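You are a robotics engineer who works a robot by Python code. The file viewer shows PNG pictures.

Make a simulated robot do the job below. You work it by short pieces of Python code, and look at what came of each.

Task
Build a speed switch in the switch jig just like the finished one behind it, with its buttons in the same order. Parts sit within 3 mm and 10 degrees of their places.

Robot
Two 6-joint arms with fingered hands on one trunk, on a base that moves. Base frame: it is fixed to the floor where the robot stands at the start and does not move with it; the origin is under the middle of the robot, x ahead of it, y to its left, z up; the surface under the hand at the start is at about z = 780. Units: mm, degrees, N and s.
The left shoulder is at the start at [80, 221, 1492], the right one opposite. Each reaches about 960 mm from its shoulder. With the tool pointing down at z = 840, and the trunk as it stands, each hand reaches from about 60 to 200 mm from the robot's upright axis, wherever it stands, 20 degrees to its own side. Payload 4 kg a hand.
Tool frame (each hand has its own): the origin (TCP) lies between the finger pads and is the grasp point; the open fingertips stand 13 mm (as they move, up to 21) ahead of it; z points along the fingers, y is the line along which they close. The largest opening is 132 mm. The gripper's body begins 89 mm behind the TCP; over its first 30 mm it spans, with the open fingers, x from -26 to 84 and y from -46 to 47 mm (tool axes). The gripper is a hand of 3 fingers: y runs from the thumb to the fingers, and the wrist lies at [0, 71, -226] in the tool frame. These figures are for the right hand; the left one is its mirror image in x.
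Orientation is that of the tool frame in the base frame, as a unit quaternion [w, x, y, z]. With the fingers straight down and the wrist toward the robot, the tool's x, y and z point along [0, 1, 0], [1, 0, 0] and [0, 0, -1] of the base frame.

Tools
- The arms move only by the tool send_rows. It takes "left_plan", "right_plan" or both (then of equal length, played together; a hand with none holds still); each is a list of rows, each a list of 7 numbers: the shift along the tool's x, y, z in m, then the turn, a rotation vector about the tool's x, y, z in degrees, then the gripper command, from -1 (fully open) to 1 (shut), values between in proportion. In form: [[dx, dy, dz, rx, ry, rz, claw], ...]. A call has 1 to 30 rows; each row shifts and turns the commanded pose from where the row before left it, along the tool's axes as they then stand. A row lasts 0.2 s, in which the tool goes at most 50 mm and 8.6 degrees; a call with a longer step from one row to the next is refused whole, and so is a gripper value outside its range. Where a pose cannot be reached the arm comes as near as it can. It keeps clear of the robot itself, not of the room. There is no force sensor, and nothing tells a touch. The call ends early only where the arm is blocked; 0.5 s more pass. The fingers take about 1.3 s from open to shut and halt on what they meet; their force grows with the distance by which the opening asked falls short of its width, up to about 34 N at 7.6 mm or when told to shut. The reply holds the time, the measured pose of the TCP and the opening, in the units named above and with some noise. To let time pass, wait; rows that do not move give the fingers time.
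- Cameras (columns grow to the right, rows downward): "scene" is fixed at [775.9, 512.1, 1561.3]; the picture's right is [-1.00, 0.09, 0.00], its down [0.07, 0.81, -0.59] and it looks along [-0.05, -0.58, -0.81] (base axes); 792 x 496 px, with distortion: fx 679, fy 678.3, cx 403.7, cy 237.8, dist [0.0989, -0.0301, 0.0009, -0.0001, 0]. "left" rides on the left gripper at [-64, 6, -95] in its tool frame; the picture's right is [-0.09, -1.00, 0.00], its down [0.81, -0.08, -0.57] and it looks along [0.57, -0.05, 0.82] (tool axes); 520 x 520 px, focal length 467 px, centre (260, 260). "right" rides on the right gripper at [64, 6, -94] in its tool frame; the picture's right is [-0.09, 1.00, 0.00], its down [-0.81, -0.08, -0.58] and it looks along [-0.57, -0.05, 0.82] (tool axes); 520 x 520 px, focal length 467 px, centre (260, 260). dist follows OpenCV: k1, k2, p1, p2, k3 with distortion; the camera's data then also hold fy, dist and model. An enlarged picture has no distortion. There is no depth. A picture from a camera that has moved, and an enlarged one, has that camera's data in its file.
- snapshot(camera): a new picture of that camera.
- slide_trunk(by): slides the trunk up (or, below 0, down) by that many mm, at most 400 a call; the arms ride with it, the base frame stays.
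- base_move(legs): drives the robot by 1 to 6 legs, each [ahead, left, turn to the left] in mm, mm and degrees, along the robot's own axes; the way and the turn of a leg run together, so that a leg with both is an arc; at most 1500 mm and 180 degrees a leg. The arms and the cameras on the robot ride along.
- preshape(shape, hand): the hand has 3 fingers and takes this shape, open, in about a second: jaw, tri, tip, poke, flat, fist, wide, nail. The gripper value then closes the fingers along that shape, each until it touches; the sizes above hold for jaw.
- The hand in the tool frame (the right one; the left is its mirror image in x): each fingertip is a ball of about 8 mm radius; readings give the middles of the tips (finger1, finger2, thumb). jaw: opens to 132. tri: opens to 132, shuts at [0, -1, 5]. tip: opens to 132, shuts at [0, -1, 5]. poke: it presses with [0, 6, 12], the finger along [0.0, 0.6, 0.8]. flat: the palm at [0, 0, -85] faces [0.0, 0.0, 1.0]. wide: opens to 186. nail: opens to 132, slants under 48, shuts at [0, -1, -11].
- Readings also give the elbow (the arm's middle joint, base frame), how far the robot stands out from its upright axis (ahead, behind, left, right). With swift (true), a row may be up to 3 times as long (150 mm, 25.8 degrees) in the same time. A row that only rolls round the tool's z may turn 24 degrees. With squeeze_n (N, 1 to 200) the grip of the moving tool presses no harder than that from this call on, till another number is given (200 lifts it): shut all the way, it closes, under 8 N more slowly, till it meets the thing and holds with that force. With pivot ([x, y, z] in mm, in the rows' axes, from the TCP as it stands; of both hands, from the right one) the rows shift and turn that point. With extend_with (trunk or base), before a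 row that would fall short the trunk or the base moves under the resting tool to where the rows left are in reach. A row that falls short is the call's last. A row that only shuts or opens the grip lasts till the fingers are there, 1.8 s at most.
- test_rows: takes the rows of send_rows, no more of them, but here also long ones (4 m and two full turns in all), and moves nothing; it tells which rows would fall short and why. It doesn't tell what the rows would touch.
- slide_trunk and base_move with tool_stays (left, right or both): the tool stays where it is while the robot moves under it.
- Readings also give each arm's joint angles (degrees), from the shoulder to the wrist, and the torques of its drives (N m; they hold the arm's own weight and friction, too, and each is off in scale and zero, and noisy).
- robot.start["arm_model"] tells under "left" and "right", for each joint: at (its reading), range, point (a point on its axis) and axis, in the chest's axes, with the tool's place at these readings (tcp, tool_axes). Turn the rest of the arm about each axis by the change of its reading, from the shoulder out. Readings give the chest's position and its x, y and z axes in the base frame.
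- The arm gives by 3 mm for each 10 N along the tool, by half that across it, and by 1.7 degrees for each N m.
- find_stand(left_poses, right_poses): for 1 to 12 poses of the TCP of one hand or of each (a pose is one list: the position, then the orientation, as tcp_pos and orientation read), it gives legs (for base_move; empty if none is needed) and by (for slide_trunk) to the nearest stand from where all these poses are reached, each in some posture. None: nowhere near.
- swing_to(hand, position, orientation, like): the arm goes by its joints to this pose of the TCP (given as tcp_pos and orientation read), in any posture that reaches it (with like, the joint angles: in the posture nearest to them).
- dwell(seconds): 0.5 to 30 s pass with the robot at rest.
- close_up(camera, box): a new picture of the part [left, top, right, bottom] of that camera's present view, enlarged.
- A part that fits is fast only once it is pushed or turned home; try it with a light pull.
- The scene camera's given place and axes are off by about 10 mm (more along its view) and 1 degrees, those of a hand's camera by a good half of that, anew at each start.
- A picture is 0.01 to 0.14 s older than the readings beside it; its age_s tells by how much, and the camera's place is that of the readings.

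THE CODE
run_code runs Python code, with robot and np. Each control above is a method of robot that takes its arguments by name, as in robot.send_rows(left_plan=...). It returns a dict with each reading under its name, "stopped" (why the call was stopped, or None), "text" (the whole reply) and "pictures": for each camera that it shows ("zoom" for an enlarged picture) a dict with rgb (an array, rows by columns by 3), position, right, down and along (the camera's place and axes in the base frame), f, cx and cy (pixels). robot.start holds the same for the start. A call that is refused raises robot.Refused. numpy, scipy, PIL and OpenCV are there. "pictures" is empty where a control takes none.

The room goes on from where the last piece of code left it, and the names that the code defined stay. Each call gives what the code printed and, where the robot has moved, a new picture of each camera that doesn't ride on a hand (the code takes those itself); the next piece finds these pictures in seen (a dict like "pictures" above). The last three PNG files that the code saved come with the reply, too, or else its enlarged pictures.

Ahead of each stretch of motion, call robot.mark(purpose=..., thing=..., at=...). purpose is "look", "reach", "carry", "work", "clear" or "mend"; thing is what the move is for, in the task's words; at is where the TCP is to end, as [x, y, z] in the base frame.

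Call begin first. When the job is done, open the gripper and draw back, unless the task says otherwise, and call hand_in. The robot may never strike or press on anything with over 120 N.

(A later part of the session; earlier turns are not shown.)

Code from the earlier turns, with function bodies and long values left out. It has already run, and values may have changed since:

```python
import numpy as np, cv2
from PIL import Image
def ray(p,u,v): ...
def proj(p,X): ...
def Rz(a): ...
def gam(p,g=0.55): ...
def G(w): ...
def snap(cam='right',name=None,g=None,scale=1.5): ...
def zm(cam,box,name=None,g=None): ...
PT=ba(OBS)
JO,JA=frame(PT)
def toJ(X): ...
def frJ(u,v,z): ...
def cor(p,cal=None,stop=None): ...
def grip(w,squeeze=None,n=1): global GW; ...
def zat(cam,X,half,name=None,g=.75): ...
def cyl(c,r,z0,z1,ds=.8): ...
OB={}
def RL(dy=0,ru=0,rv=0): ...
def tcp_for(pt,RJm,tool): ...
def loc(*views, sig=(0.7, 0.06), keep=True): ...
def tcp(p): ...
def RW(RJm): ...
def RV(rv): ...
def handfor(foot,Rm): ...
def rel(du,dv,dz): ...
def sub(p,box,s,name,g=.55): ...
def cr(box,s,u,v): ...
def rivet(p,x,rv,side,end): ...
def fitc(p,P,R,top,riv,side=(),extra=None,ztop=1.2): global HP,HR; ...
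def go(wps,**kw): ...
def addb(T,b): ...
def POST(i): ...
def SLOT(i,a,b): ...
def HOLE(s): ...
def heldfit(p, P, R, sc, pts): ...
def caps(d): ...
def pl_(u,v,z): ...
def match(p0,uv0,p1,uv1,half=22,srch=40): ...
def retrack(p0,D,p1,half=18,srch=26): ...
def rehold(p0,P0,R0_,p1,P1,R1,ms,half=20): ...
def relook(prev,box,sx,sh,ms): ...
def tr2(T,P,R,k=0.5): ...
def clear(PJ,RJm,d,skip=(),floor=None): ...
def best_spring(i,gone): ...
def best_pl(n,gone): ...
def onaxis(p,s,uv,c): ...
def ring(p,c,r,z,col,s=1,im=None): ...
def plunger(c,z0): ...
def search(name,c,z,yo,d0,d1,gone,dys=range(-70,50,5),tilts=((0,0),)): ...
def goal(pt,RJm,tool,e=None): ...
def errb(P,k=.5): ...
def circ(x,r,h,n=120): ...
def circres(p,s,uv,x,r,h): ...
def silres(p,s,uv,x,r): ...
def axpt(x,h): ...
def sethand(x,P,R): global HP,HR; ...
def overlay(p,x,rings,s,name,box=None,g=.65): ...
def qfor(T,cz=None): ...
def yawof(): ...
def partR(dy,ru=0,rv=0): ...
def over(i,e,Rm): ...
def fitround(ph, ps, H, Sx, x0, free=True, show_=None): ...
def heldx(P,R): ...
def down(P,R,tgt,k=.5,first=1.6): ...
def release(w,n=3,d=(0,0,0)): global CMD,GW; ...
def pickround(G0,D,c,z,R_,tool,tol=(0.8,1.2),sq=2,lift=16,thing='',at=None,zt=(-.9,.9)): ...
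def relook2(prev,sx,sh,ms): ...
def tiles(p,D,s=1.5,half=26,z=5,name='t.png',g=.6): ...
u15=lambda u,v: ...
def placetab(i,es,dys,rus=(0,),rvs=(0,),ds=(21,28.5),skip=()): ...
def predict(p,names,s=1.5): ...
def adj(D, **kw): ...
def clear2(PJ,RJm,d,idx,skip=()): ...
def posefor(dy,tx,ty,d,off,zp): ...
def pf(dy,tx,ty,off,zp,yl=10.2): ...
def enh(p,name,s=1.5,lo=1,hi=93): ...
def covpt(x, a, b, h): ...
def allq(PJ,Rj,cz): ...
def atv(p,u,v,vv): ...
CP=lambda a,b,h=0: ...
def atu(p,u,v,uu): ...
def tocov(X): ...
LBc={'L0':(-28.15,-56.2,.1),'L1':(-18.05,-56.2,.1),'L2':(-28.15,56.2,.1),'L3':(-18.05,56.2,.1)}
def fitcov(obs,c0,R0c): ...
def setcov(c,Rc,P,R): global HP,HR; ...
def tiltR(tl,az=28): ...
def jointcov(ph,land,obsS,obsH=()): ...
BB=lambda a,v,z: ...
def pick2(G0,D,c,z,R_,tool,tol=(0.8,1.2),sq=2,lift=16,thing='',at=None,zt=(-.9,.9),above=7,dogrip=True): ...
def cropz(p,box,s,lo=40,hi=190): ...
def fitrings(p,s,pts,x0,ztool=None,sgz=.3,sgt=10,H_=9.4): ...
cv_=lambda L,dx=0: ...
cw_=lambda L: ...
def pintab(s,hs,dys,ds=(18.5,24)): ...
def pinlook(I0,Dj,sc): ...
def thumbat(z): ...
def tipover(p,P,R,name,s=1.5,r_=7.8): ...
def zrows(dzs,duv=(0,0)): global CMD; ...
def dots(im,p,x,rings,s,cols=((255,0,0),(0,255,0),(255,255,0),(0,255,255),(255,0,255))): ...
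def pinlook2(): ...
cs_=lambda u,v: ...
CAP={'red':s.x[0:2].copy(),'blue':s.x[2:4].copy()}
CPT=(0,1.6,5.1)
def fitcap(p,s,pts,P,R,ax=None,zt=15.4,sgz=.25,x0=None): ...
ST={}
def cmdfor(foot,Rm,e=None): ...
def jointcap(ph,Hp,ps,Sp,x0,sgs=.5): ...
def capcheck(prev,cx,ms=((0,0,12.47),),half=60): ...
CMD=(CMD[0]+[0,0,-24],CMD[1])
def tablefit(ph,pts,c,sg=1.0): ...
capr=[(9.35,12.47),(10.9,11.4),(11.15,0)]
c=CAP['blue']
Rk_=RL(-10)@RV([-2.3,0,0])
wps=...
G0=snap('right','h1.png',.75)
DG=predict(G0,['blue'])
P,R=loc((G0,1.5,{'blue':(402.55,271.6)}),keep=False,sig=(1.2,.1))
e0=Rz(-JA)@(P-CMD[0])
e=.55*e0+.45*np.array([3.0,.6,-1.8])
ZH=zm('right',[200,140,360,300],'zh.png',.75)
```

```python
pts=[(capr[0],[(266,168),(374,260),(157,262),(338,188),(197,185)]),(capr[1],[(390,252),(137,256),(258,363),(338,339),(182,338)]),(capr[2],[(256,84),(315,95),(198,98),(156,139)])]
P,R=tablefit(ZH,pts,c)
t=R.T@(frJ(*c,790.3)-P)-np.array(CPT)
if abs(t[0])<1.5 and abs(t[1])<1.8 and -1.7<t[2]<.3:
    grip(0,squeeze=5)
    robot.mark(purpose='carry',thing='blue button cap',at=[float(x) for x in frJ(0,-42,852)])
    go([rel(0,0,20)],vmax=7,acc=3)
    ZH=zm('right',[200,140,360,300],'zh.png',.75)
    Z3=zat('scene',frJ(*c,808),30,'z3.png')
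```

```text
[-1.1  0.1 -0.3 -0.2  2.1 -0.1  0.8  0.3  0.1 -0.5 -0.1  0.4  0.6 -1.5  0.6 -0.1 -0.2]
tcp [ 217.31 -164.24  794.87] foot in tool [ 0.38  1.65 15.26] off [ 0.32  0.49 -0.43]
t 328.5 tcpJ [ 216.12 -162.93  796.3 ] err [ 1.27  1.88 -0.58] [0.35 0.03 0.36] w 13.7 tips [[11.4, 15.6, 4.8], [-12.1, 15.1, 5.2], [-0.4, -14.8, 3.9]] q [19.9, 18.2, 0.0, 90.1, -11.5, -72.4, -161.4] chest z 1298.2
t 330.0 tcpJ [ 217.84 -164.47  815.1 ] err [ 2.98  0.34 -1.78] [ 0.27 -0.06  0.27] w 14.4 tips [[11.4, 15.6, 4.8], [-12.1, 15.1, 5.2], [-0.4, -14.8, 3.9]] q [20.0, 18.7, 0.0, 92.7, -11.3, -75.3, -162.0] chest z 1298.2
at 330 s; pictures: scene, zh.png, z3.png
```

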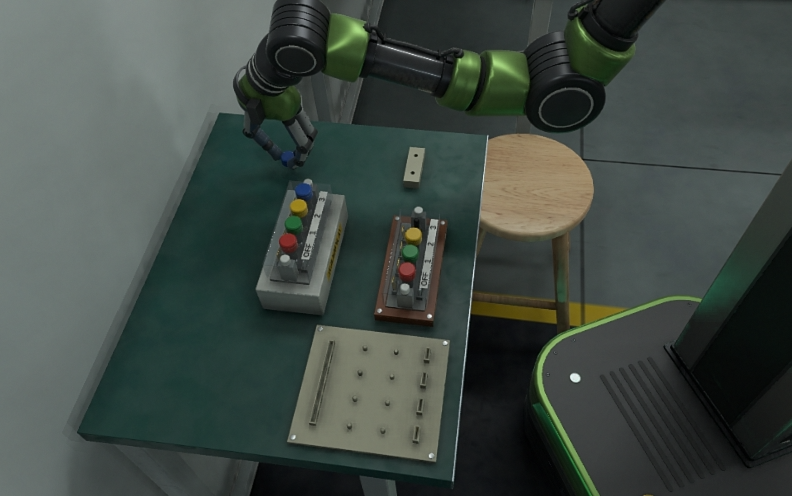

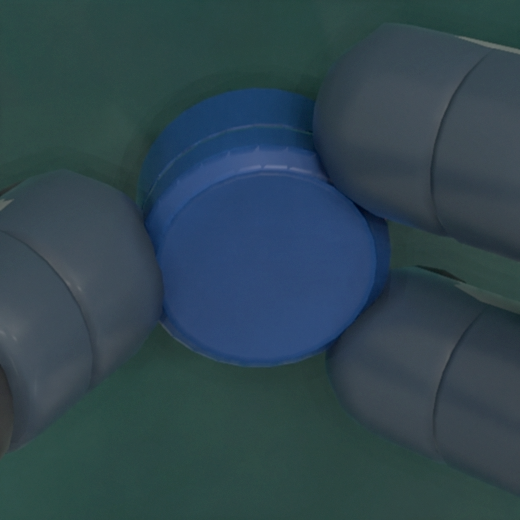

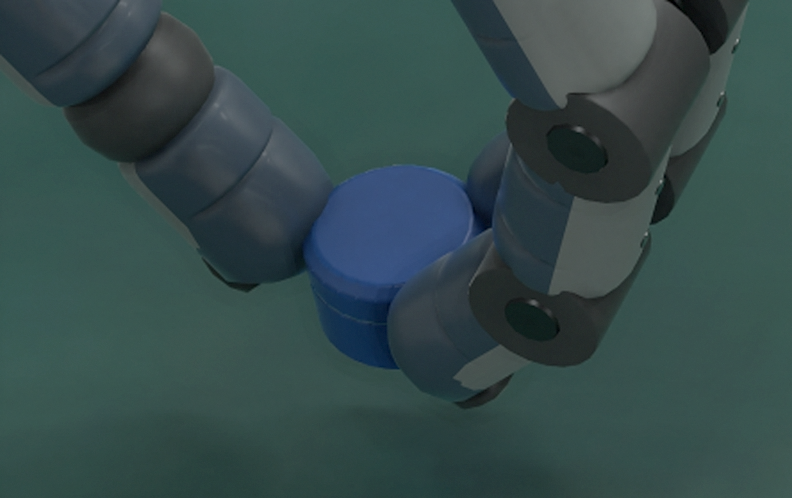

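```python
P,R=tcp(ZH)
Hp=[(capr[0],[(267,172),(376,262),(200,188),(322,181),(163,230),(330,341),(190,343)]),(capr[1],[(391,252),(260,366),(305,359),(190,348)]),(capr[2],[(259,88),(300,93),(200,102),(157,142)])]
x=fitcap(ZH,1,Hp,P,R,zt=15.2)
OB['capyellow']=cyl(ST['yellow'][:2],11.2,835.4,847.9)
for dy in (0,3,6,9):
    Rm=partR(dy); Ph,Rh=handfor(np.r_[ST['blue'][:2],835.0],Rm)
    print(dy,[clear(toJ(Ph),Rz(-JA)@Rh,d_,skip=('pl0','cover')) for d_ in (30,40)],clear(toJ(Ph),Rz(-JA)@Rh,30,skip=('pl0','cover','capyellow')))
z=zat('scene',frJ(0,-42,842),16); im=gam(z,.5).copy(); dots(im,z,np.r_[ST['blue'],0,0],[(2.4,0),(3.9,-2.2)],1); Image.fromarray(im).save('st.png')
```

```text
[-1.   0.9  1.6  0.4  1.5  1.4  3.8  0.1 -0.3 -0.2  0.2 -0.   0.3  0.4 -1.  -0.6  0.5  0.6]
part [ 213.03 -164.09  799.45    0.35    0.44] foot in tool [ 0.05  1.76 15.06] axis in tool deg [-0.1   1.91]
0 [(0.2, 'capyellow', 4), (3.6, 'capyellow', 4)] (2.7, 'hB', 0)
3 [(1.1, 'capyellow', 4), (4.6, 'capyellow', 4)] (2.0, 'hB', 0)
6 [(1.3, 'hB', 0), (4.6, 'hB', 0)] (1.3, 'hB', 0)
9 [(0.6, 'hB', 0), (3.8, 'hB', 0)] (0.6, 'hB', 0)
at 330 s; pictures: st.png
```

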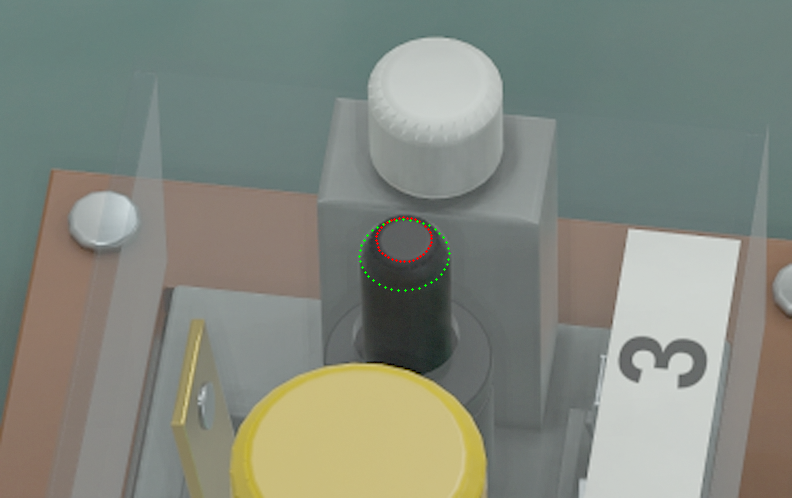

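```python
Rm=partR(5); EB=np.array([1.8,0.8,-1.2])
wps=[rel(-10,-4,20),cmdfor((130,-172,846),partR(-8)),cmdfor((20,-115,862),partR(-2)),cmdfor((*ST['blue'][:2]+[0,-12],862),Rm),cmdfor((*ST['blue'][:2],852.5),Rm)]
go(wps,vmax=30,acc=7,blend=10,extra=1)
A1=snap('right','h1.png',.7)
ZA=zat('scene',frJ(0,-42,848),26,'z1.png',.65)
ZH=zm('right',[200,140,360,300],'zh.png',.75)
PT['hB']=frJ(*pl_(0,-63.3,839.1))
names=['hB','Jnr','Jfr','Jnl','Jfl','Knr','Kfr','g0','g1','g2','pegA','Knl','Kfl']
DA=predict(A1,names); print(DA); tiles(A1,DA,name='t.png')
```

```text
t 333.4 tcpJ [  1.63 -42.58 867.4 ] err [ 1.9   0.26 -1.29] [ 0.17 -0.01 -0.13] w 14.4 tips [[11.4, 15.6, 4.8], [-12.1, 15.1, 5.2], [-0.4, -14.8, 3.9]] q [-5.5, -1.9, 0.0, 128.6, -17.5, -92.1, -156.7] chest z 1297.8
{'hB': (np.float64(412.3), np.float64(166.8)), 'Jnr': (np.float64(540.6), np.float64(51.6)), 'Jfr': (np.float64(262.9), np.float64(53.9)), 'Jnl': (np.float64(490.8), np.float64(514.9)), 'Jfl': (np.float64(309.3), np.float64(518.7)), 'Knr': (np.float64(540.8), np.float64(551.3)), 'Kfr': (np.float64(130.9), np.float64(558.7)), 'g0': (np.float64(295.5), np.float64(601.5)), 'g1': (np.float64(392.0), np.float64(598.4)), 'g2': (np.float64(392.3), np.float64(647.9)), 'pegA': (np.float64(301.6), np.float64(650.4)), 'Knl': (np.float64(508.0), np.float64(742.9)), 'Kfl': (np.float64(192.1), np.float64(748.7))}
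at 333 s; pictures: scene, z1.png, zh.png, t.png
```

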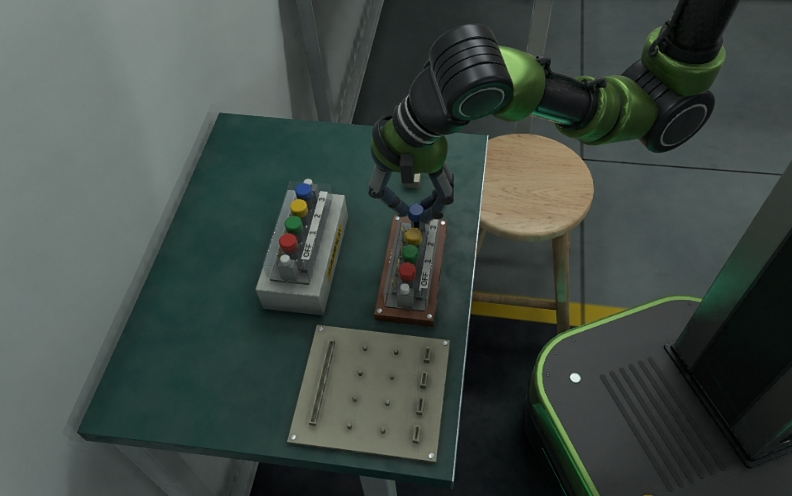

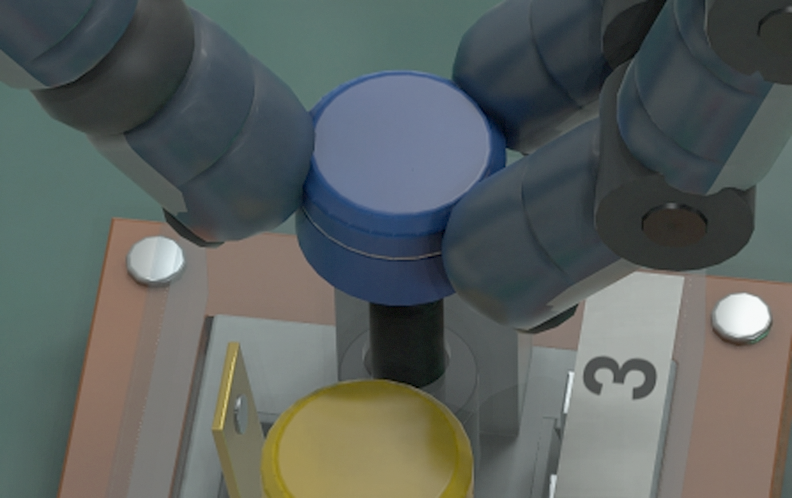

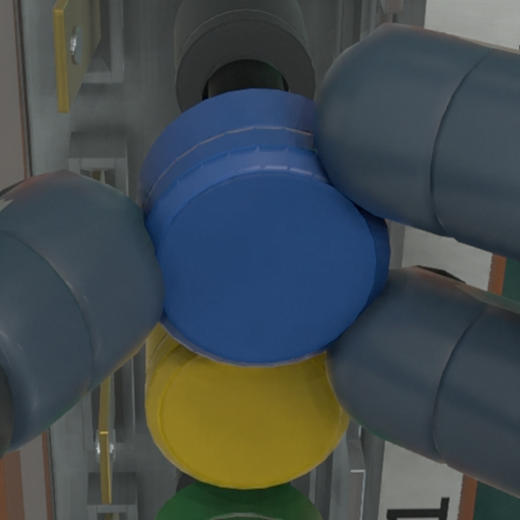

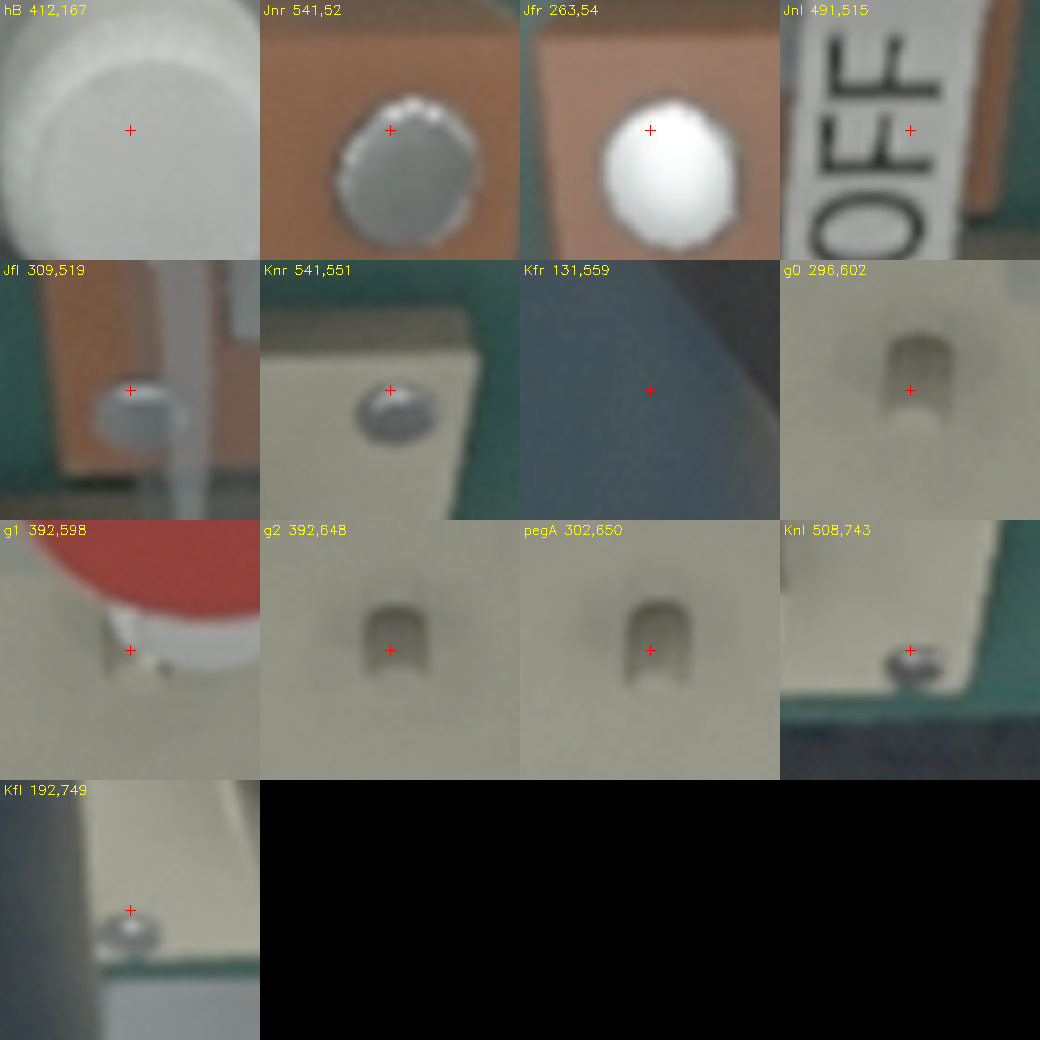

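```python
DA2=adj(DA,Jnr=(408,176),Jfr=(671,176),Jfl=(138,417),Knr=(396,415),g0=(917,420),g2=(395,677),pegA=(656,684),Knl=(914,668),Kfl=(131,935))
P,R=loc((A1,1.5,DA2),keep=False,sig=(1.2,.15))
Hp=[(capr[0],[(267,172),(376,262),(200,188),(322,181),(164,230),(330,341),(190,343)]),(capr[1],[(390,252),(260,366),(305,359),(190,348)]),(capr[2],[(259,89),(300,94),(200,103),(157,143)])]
Sp=[(capr[0],[(402,75),(491,143),(402,213),(313,146),(464,93),(341,95),(340,196),(452,199)]),(capr[1],[(404,70),(506,145),(311,115)]),(capr[2],[(402,305),(355,296),(312,264),(440,299)])]
x,P,R=jointcap(ZH,Hp,ZA,Sp,heldx(P,R))
ims=gam(ZA,.65).copy(); dots(ims,ZA,x,capr,1); dots(ims,ZA,np.r_[ST['blue'],0,0],[(3.9,-8),(3.9,-13.5)],1,cols=((0,255,255),)); Image.fromarray(ims).save('o2.png'); overlay(ZH,x,capr,1.5,'o.png')
print('err',Rz(-JA)@(P-CMD[0]), ST['blue'])
```

```text
loc [ 0.64 -1.72 -0.91 -0.08  0.08  0.08] res [0.3 0.4 0.5 0.5 0.5 0.3 1.4 1.  0.4] tcpJ [  1.52 -42.2  867.01]
res [-2.1  1.1  0.2  0.1 -0.1  0.7  3.4 -0.5 -1.2 -1.3 -0.2 -0.2  0.   0.6 -0.2  0.  -0.7 -0.7 -1.5 -0.1 -0.5 -0.6 -1.2  0.3 -0.8 -1.1  0.6  0.4  0.2  0.1 -0.2 -0.  -0.
  0.6  0.7]
part [ -0.96 -42.43 852.36   1.28   1.26] foot in tool [ 0.04  1.98 14.72] axis in tool deg [1.23 0.68]
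err [ 1.74  0.62 -1.68] [ -0.72 -42.26 843.2 ]
at 333 s; pictures: o2.png, o.png
```

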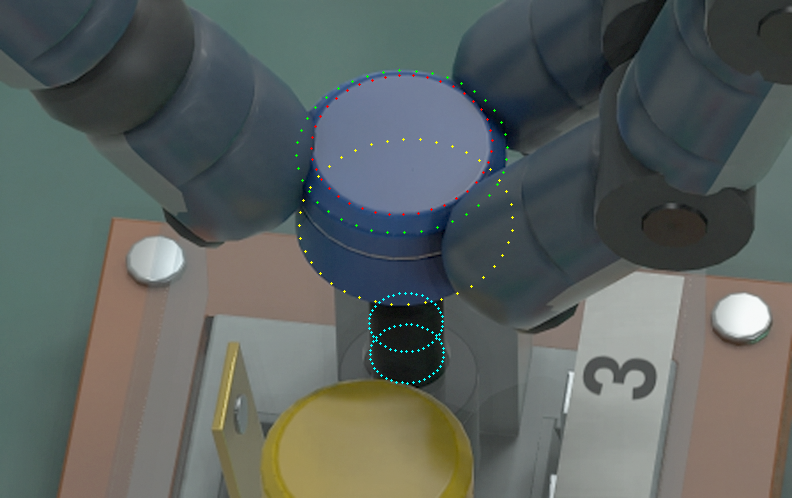

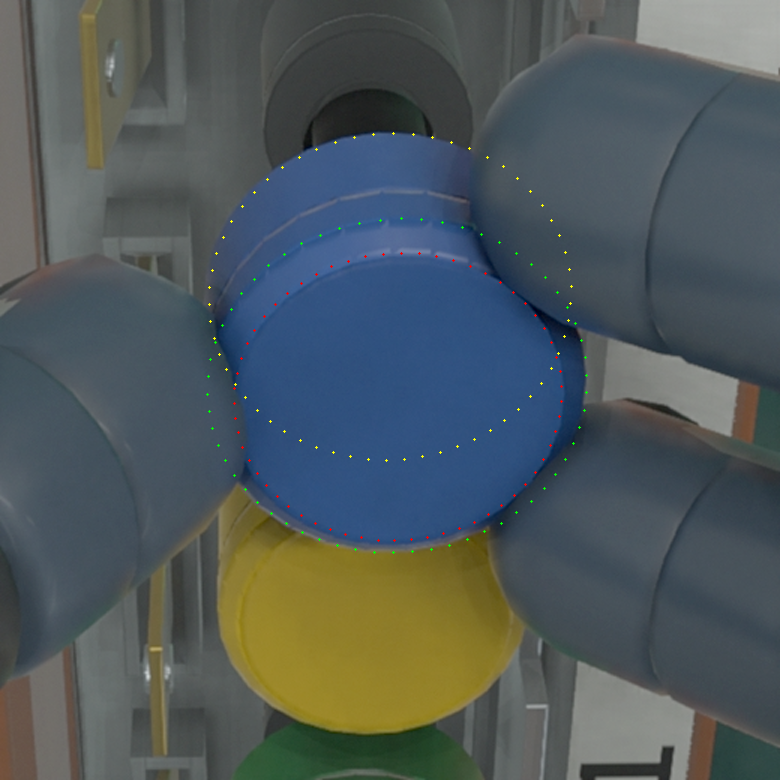

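```python
pv=(A1,dict(DA2),ZA,P,R); EB=Rz(-JA)@(P-CMD[0])
go([rel(0,0,844.6-x[2])],vmax=3,acc=2.5,blend=0,extra=1)
pv=capcheck(pv,frJ(0,-42,848))
```

```text
t 334.5 tcpJ [  1.03 -42.21 860.9 ] err [ 1.29  0.63 -0.03] [ 0.17 -0.01 -0.13] w 14.4 tips [[11.4, 15.6, 4.8], [-12.1, 15.1, 5.2], [-0.4, -14.8, 3.9]] q [-5.5, -2.5, 0.0, 127.8, -17.4, -90.7, -156.3] chest z 1297.8
['Jnr', 'Jfr', 'Jfl', 'Knr', 'g0', 'g2', 'pegA', 'Knl']
loc [ 0.38  0.44 -0.18  0.02 -0.02 -0.02] res [0.2 0.2 0.5 0.4 0.5 0.2 0.2 0.2] tcpJ [  1.53 -42.24 859.84]
match 0.9621808
slide [ 0.21 -0.03  0.01] res [ 0.2 -0.   0.2 -0.2  0. ] foot [ -0.89 -42.32 845.02]
held [ -0.89 -42.32 845.02   1.27   1.28] err [ 1.82  0.73 -1.26]
at 334 s; pictures: scene, o2.png, o.png
```

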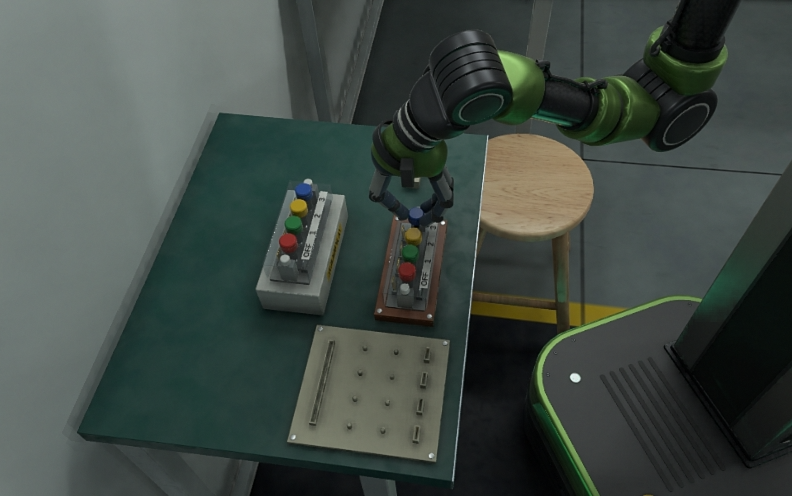

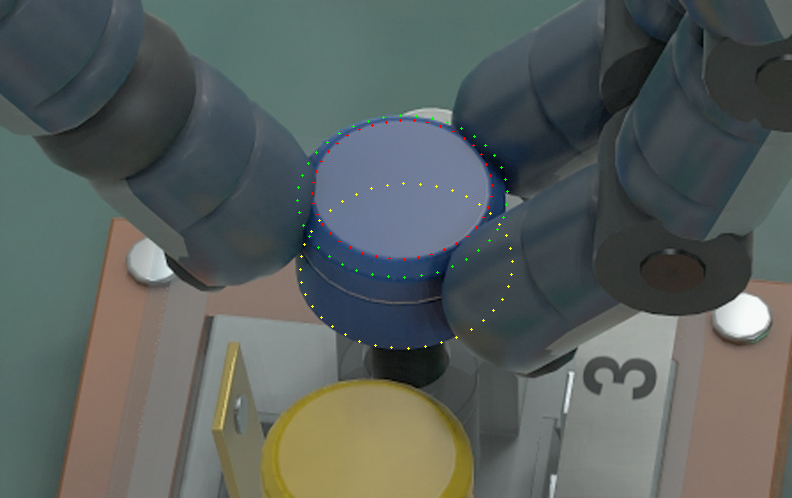

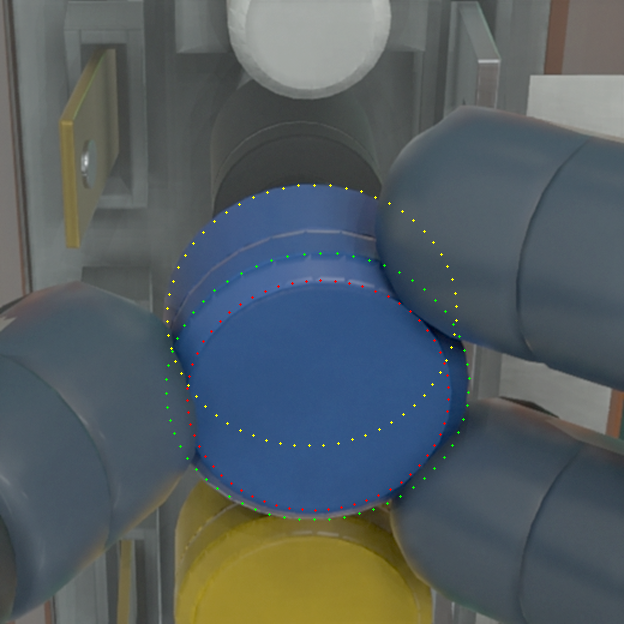

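```python
zrows([-1.2,-1.8,-2.2,-2.2,-1.6,-1.0,-.6,0])
pv=capcheck(pv,frJ(0,-42,848))
```

```text
t 336.1 tcpJ [  2.54 -41.64 850.8 ] err [2.8  1.2  0.47] [ 0.19 -0.17 -0.14] w 14.9 tips [[11.4, 15.6, 4.8], [-12.1, 15.1, 5.2], [-0.4, -14.8, 3.9]] q [-5.5, -3.2, 0.0, 126.7, -17.5, -89.1, -155.7] chest z 1297.9
['Jnr', 'Jfr', 'Jfl', 'Knr', 'g0', 'g2', 'pegA']
loc [ 0.35  0.2  -0.74 -0.09  0.   -0.07] res [0.5 0.3 0.3 0.5 0.2 0.5 0.7] tcpJ [  1.85 -41.77 850.07]
match 0.8867335
slide [-0.02  0.06 -0.01] res [-0.3 -0.  -0.   0.3 -0. ] foot [ -0.65 -41.98 835.44]
held [ -0.65 -41.98 835.44   1.36   1.27] err [ 2.06  1.05 -0.24]
at 336 s; pictures: scene, o2.png, o.png
```

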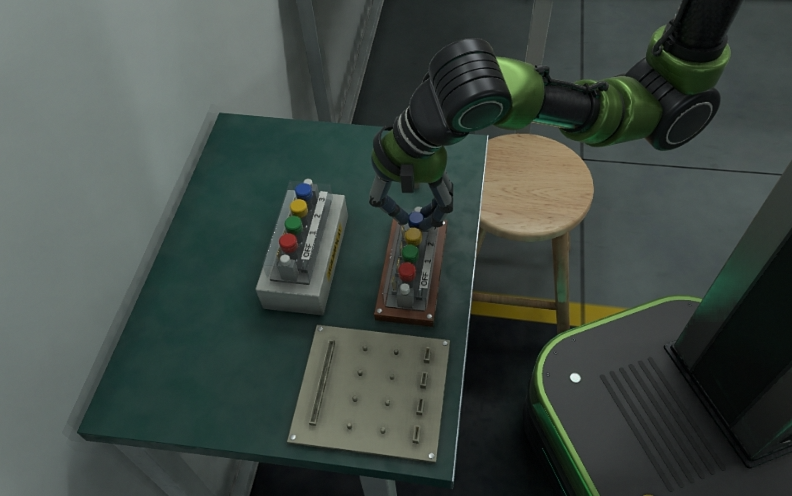

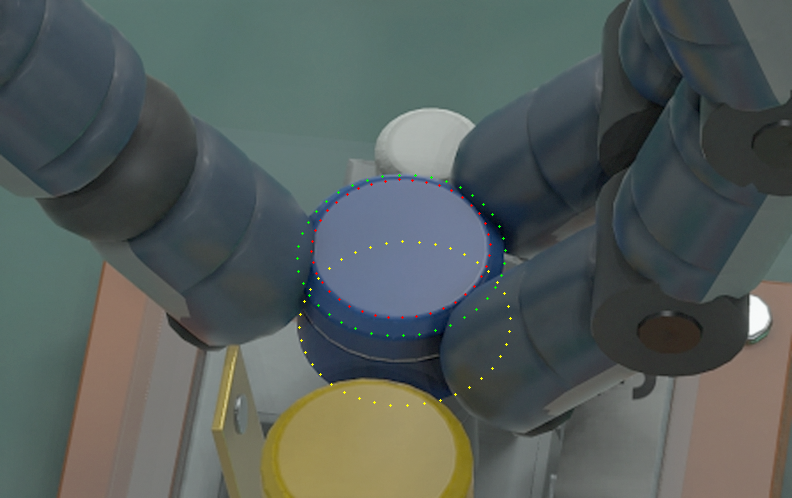

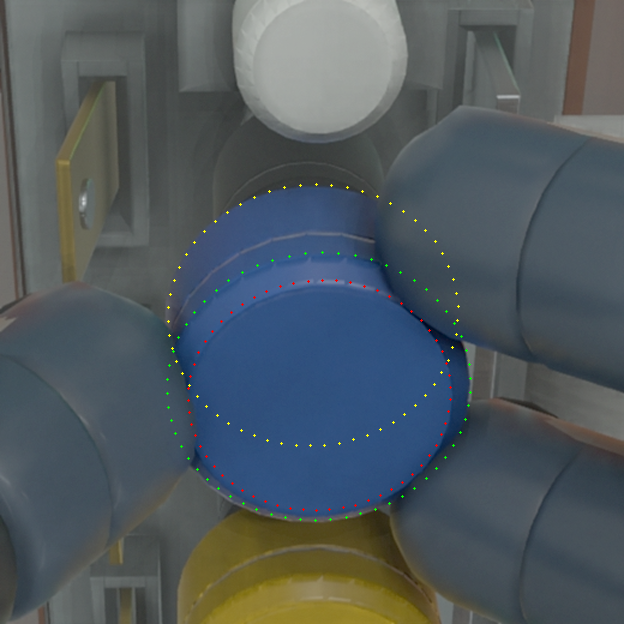

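```python
robot.mark(purpose='clear',thing='blue button cap',at=[float(x) for x in frJ(-15,-130,935)])
release(27,n=3,d=(-0.3,0,1.0))
Zr=zat('scene',frJ(0,-38,848),30,'z1.png',.65)
zm('right',[170,100,390,320],'zh.png',.75);
```

```text
t 337.7 tcpJ [  2.15 -41.73 850.4 ] err [ 2.71  1.11 -0.93] [ 0.19 -0.17 -0.14] w 27.4 tips [[12.1, 21.5, 5.2], [-11.7, 21.3, 5.5], [0.3, -23.3, 4.6]] q [-5.5, -3.3, 0.0, 126.8, -17.5, -89.0, -155.7] chest z 1297.8
at 338 s; pictures: scene, z1.png, zh.png
```

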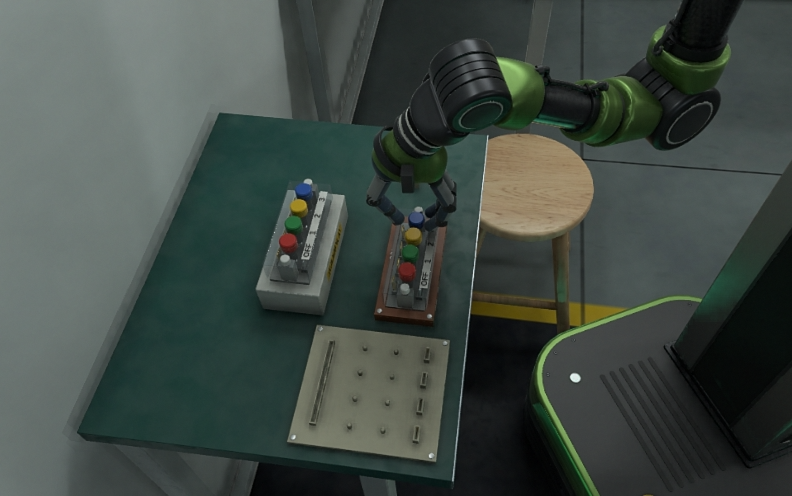

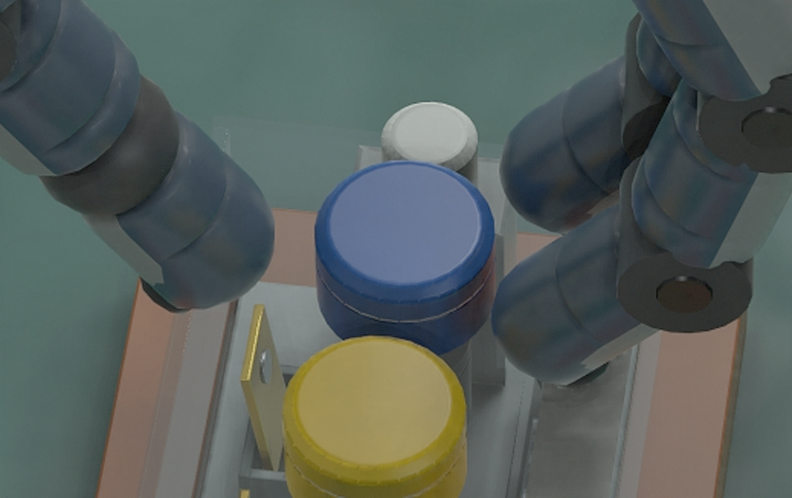

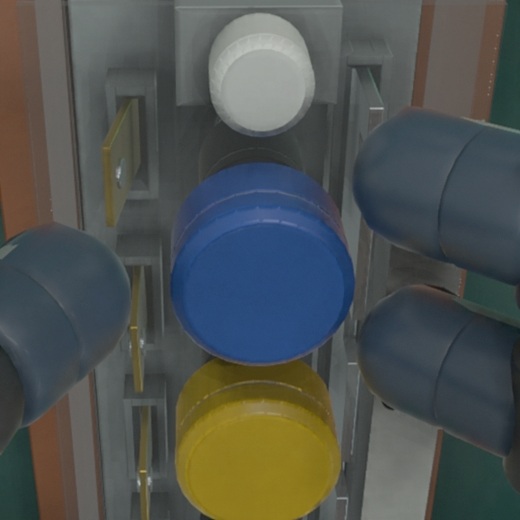

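```python
robot.mark(purpose='clear',thing='speed switch',at=[float(x) for x in frJ(10,-125,945)])
go([rel(-1,0,38),(frJ(10,-125,945),RW(RL(-8)))],w=100,wspan=(.35,1),vmax=28,acc=6,blend=12,extra=1)
F1=snap('right','h1.png',.7)
ZJ=zat('scene',frJ(0,0,822),78,'zj.png',.65)
ZSm=zat('scene',frJ(150,0,860),74,'zsm.png',.65)
```

```text
t 340.2 tcpJ [   9.95 -124.01  946.1 ] err [-0.05  0.99  1.1 ] [ 0.25 -0.07 -0.14] w 100.3 tips [[12.0, 56.3, 6.0], [-12.0, 58.1, 4.8], [0.7, -58.7, 3.8]] q [5.5, 2.1, 0.0, 140.0, -20.2, -105.5, -160.4] chest z 1297.8
at 340 s; pictures: scene, h1.png, zj.png, zsm.png
```

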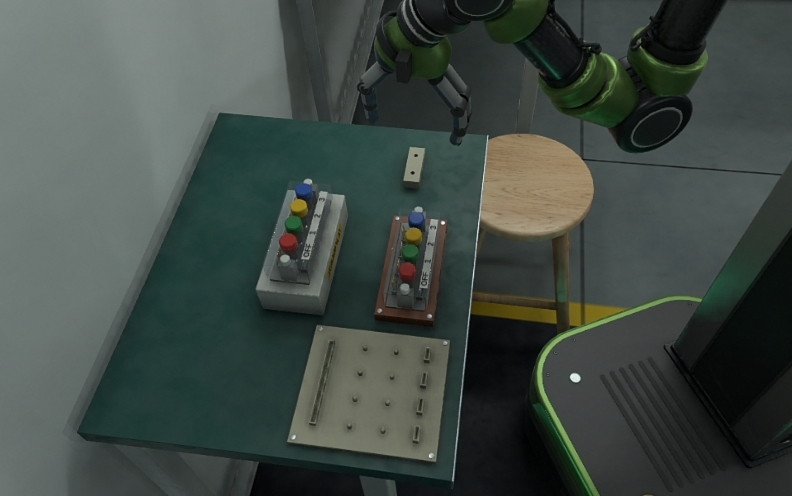

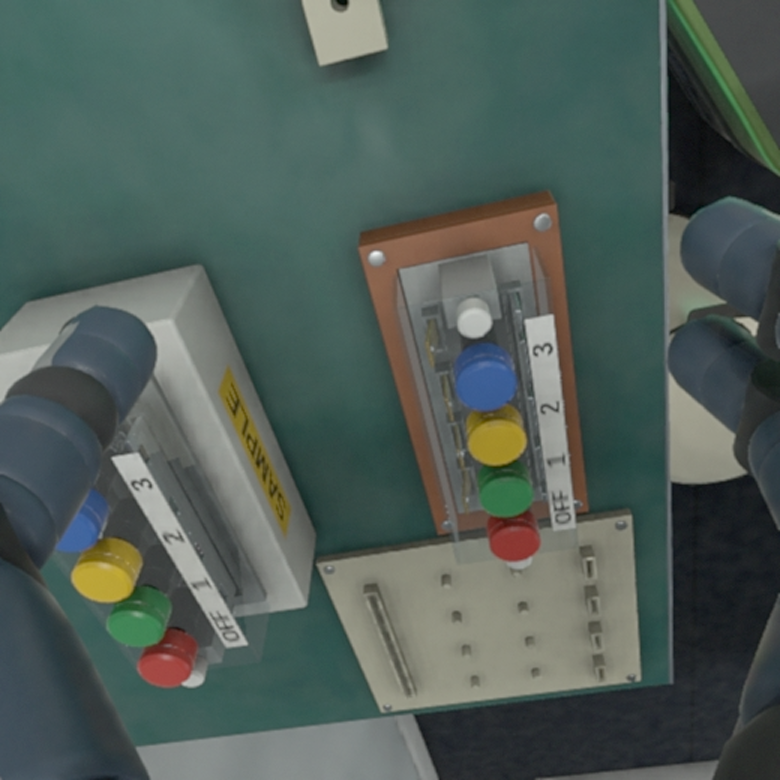

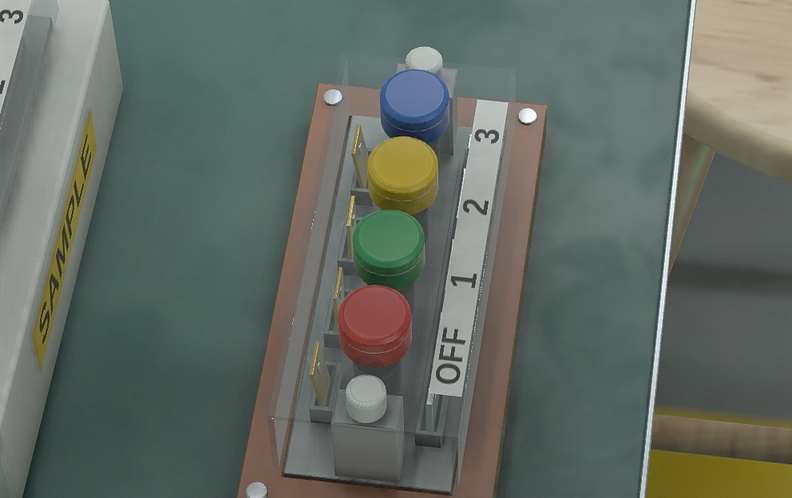

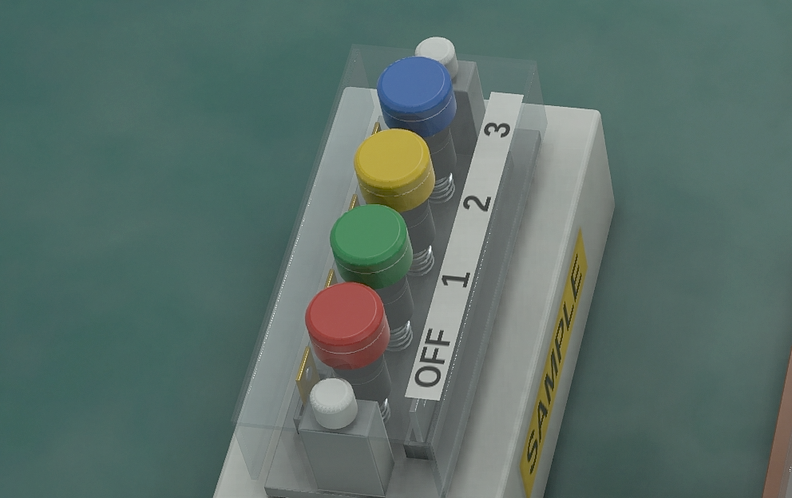

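```python
DA=predict(F1,['Jnr','Jfr','Knr','Kfr','Knl','Kfl','bk1','g0']); print(DA); tiles(F1,DA,name='t.png')
HJ=zm('right',[255,160,415,390],'hj.png',.65)
HS=zm('right',[15,290,185,470],'hs.png',.65)
print(HJ['rgb'].shape,HS['rgb'].shape)
```

```text
{'Jnr': (np.float64(543.3), np.float64(218.9)), 'Jfr': (np.float64(377.5), np.float64(254.8)), 'Knr': (np.float64(621.9), np.float64(521.6)), 'Kfr': (np.float64(330.5), np.float64(565.8)), 'Knl': (np.float64(632.1), np.float64(674.5)), 'Kfl': (np.float64(389.2), np.float64(703.1)), 'bk1': (np.float64(321.3), np.float64(61.2)), 'g0': (np.float64(448.1), np.float64(581.4))}
(520, 520, 3) (520, 520, 3)
at 340 s; pictures: t.png, hj.png, hs.png
```

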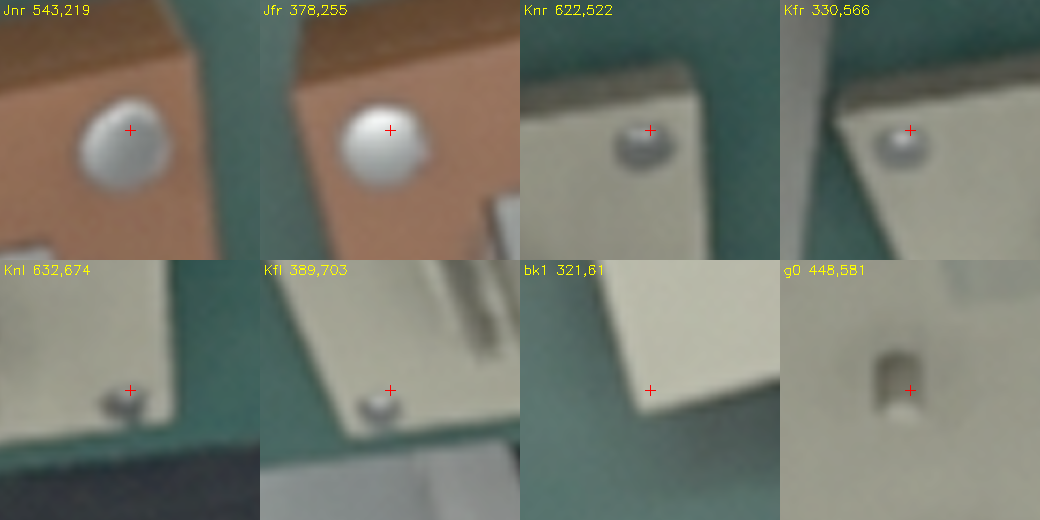

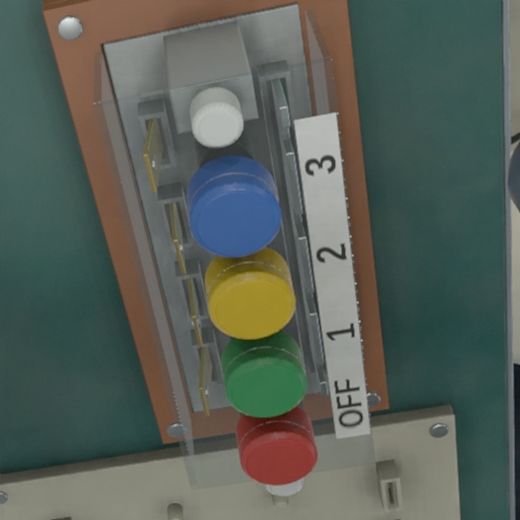

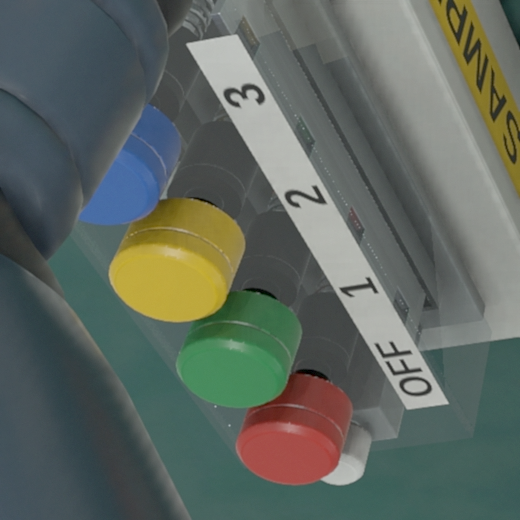

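```python
DA2=adj(DA,Jnr=(125,146),Jfr=(385,146),Knr=(644,146),Kfr=(902,148),Knl=(124,405),Kfl=(380,409),bk1=(640,415),g0=(903,412))
P,R=loc((F1,1.5,DA2),keep=False,sig=(1.2,.2))
def tri(pa,ua,pb,ub):
    o1,d1=ray(cor(pa),*ua); o2,d2=ray(cor(pb),*ub)
    A=np.stack([d1,-d2],1); t=np.linalg.lstsq(A,o2-o1,rcond=None)[0]; X1=o1+t[0]*d1; X2=o2+t[1]*d2
    return np.round(toJ((X1+X2)/2),1),round(float(np.linalg.norm(X1-X2)),1)
for n,a,b in (('blue',(414,95),(234,218)),('yellow',(403,165),(251,305)),('green',(388,237),(266,385)),('red',(375,314),(279,455)),('pinB',(424,59),(217,123)),('label far corner',(508,101),(337,113)),('label OFF corner',(462,396),(369,434))):
    print('built',n,tri(ZJ,a,HJ,b))
for n,a,b in (('yellow',(393,156),(168,282)),('green',(370,234),(232,373)),('red',(345,312),(288,454)),('label 3 corner',(523,94),(238,35)),('label OFF corner',(442,401),(449,404))):
    print('sample',n,tri(ZSm,a,HS,b))
zm('right',[85,290,175,380],'hs.png',.55);
```

```text
loc [-0.21 -0.34 -0.61 -0.1   0.16  0.06] res [0.7 0.6 0.2 0.2 0.3 0.6 0.9 0.8] tcpJ [  10.67 -124.38  944.92]
built blue (array([ -0.4, -42.4, 846.7]), 0.1)
built yellow (array([ -0.6, -14.8, 846.7]), 0.1)
built green (array([ -0.1,  13.1, 847.2]), 0.5)
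built red (array([ -0.1,  41.2, 846.9]), 0.3)
built pinB (array([ -0.6, -64.1, 838. ]), 0.2)
built label far corner (array([-29. , -56. , 830.7]), 0.5)
built label OFF corner (array([-27.8,  56.4, 830.5]), 0.3)
sample yellow (array([149.8, -14.6, 885.7]), 0.4)
sample green (array([149.7,  14. , 885.7]), 0.7)
sample red (array([149.9,  41.9, 886.2]), 0.5)
sample label 3 corner (array([122. , -56. , 868.3]), 0.3)
sample label OFF corner (array([121.7,  56.3, 868.3]), 1.0)
at 340 s; pictures: hs.png
```

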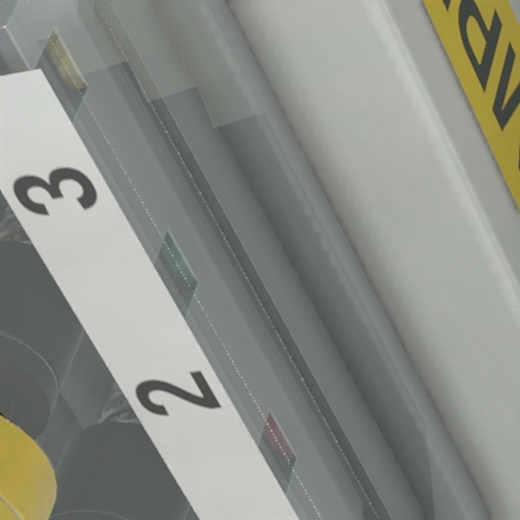

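```python
print(LBc)
def drawsw(p,off,g=.65,s=1.5):
    im=cv2.resize(gam(p,g),None,fx=s,fy=s,interpolation=cv2.INTER_CUBIC)
    for v in(-42,-14,14,42): dots(im,p,np.r_[np.array([0,v,835.4])+off,0,0],[capr[0],capr[2]],s,cols=((255,255,255),(255,0,255)))
    for v in(-63,63): dots(im,p,np.r_[np.array([0,v,839.1])+off,0,0],[(4.7,0),(5.8,-9.3)],s,cols=((255,0,0),(255,0,255)))
    for u in(-28.3,-18.5):
        for v in(-56,56):
            q=(proj(cor(p),frJ(*(np.array([u,v,829.9])+off)))[0]+.5)*s-.5; cv2.drawMarker(im,(int(round(q[0])),int(round(q[1]))),(255,0,0),cv2.MARKER_CROSS,7,1)
    return im
oB=np.array([-.2,-.3,0]); oS=np.array([150,-.3,38.0])
a=drawsw(ZJ,oB,s=2)[:, 500:1150]; b=drawsw(ZSm,oS,s=2)[:, 500:1150]
Image.fromarray(np.hstack([a,b])).save('c1.png')
Image.fromarray(np.hstack([drawsw(HJ,oB,s=1.8),drawsw(HS,oS,s=1.8)])).save('c2.png')
```

```text
{'L0': (-28.15, -56.2, 0.1), 'L1': (-18.05, -56.2, 0.1), 'L2': (-28.15, 56.2, 0.1), 'L3': (-18.05, 56.2, 0.1)}
at 340 s; pictures: c1.png, c2.png
```

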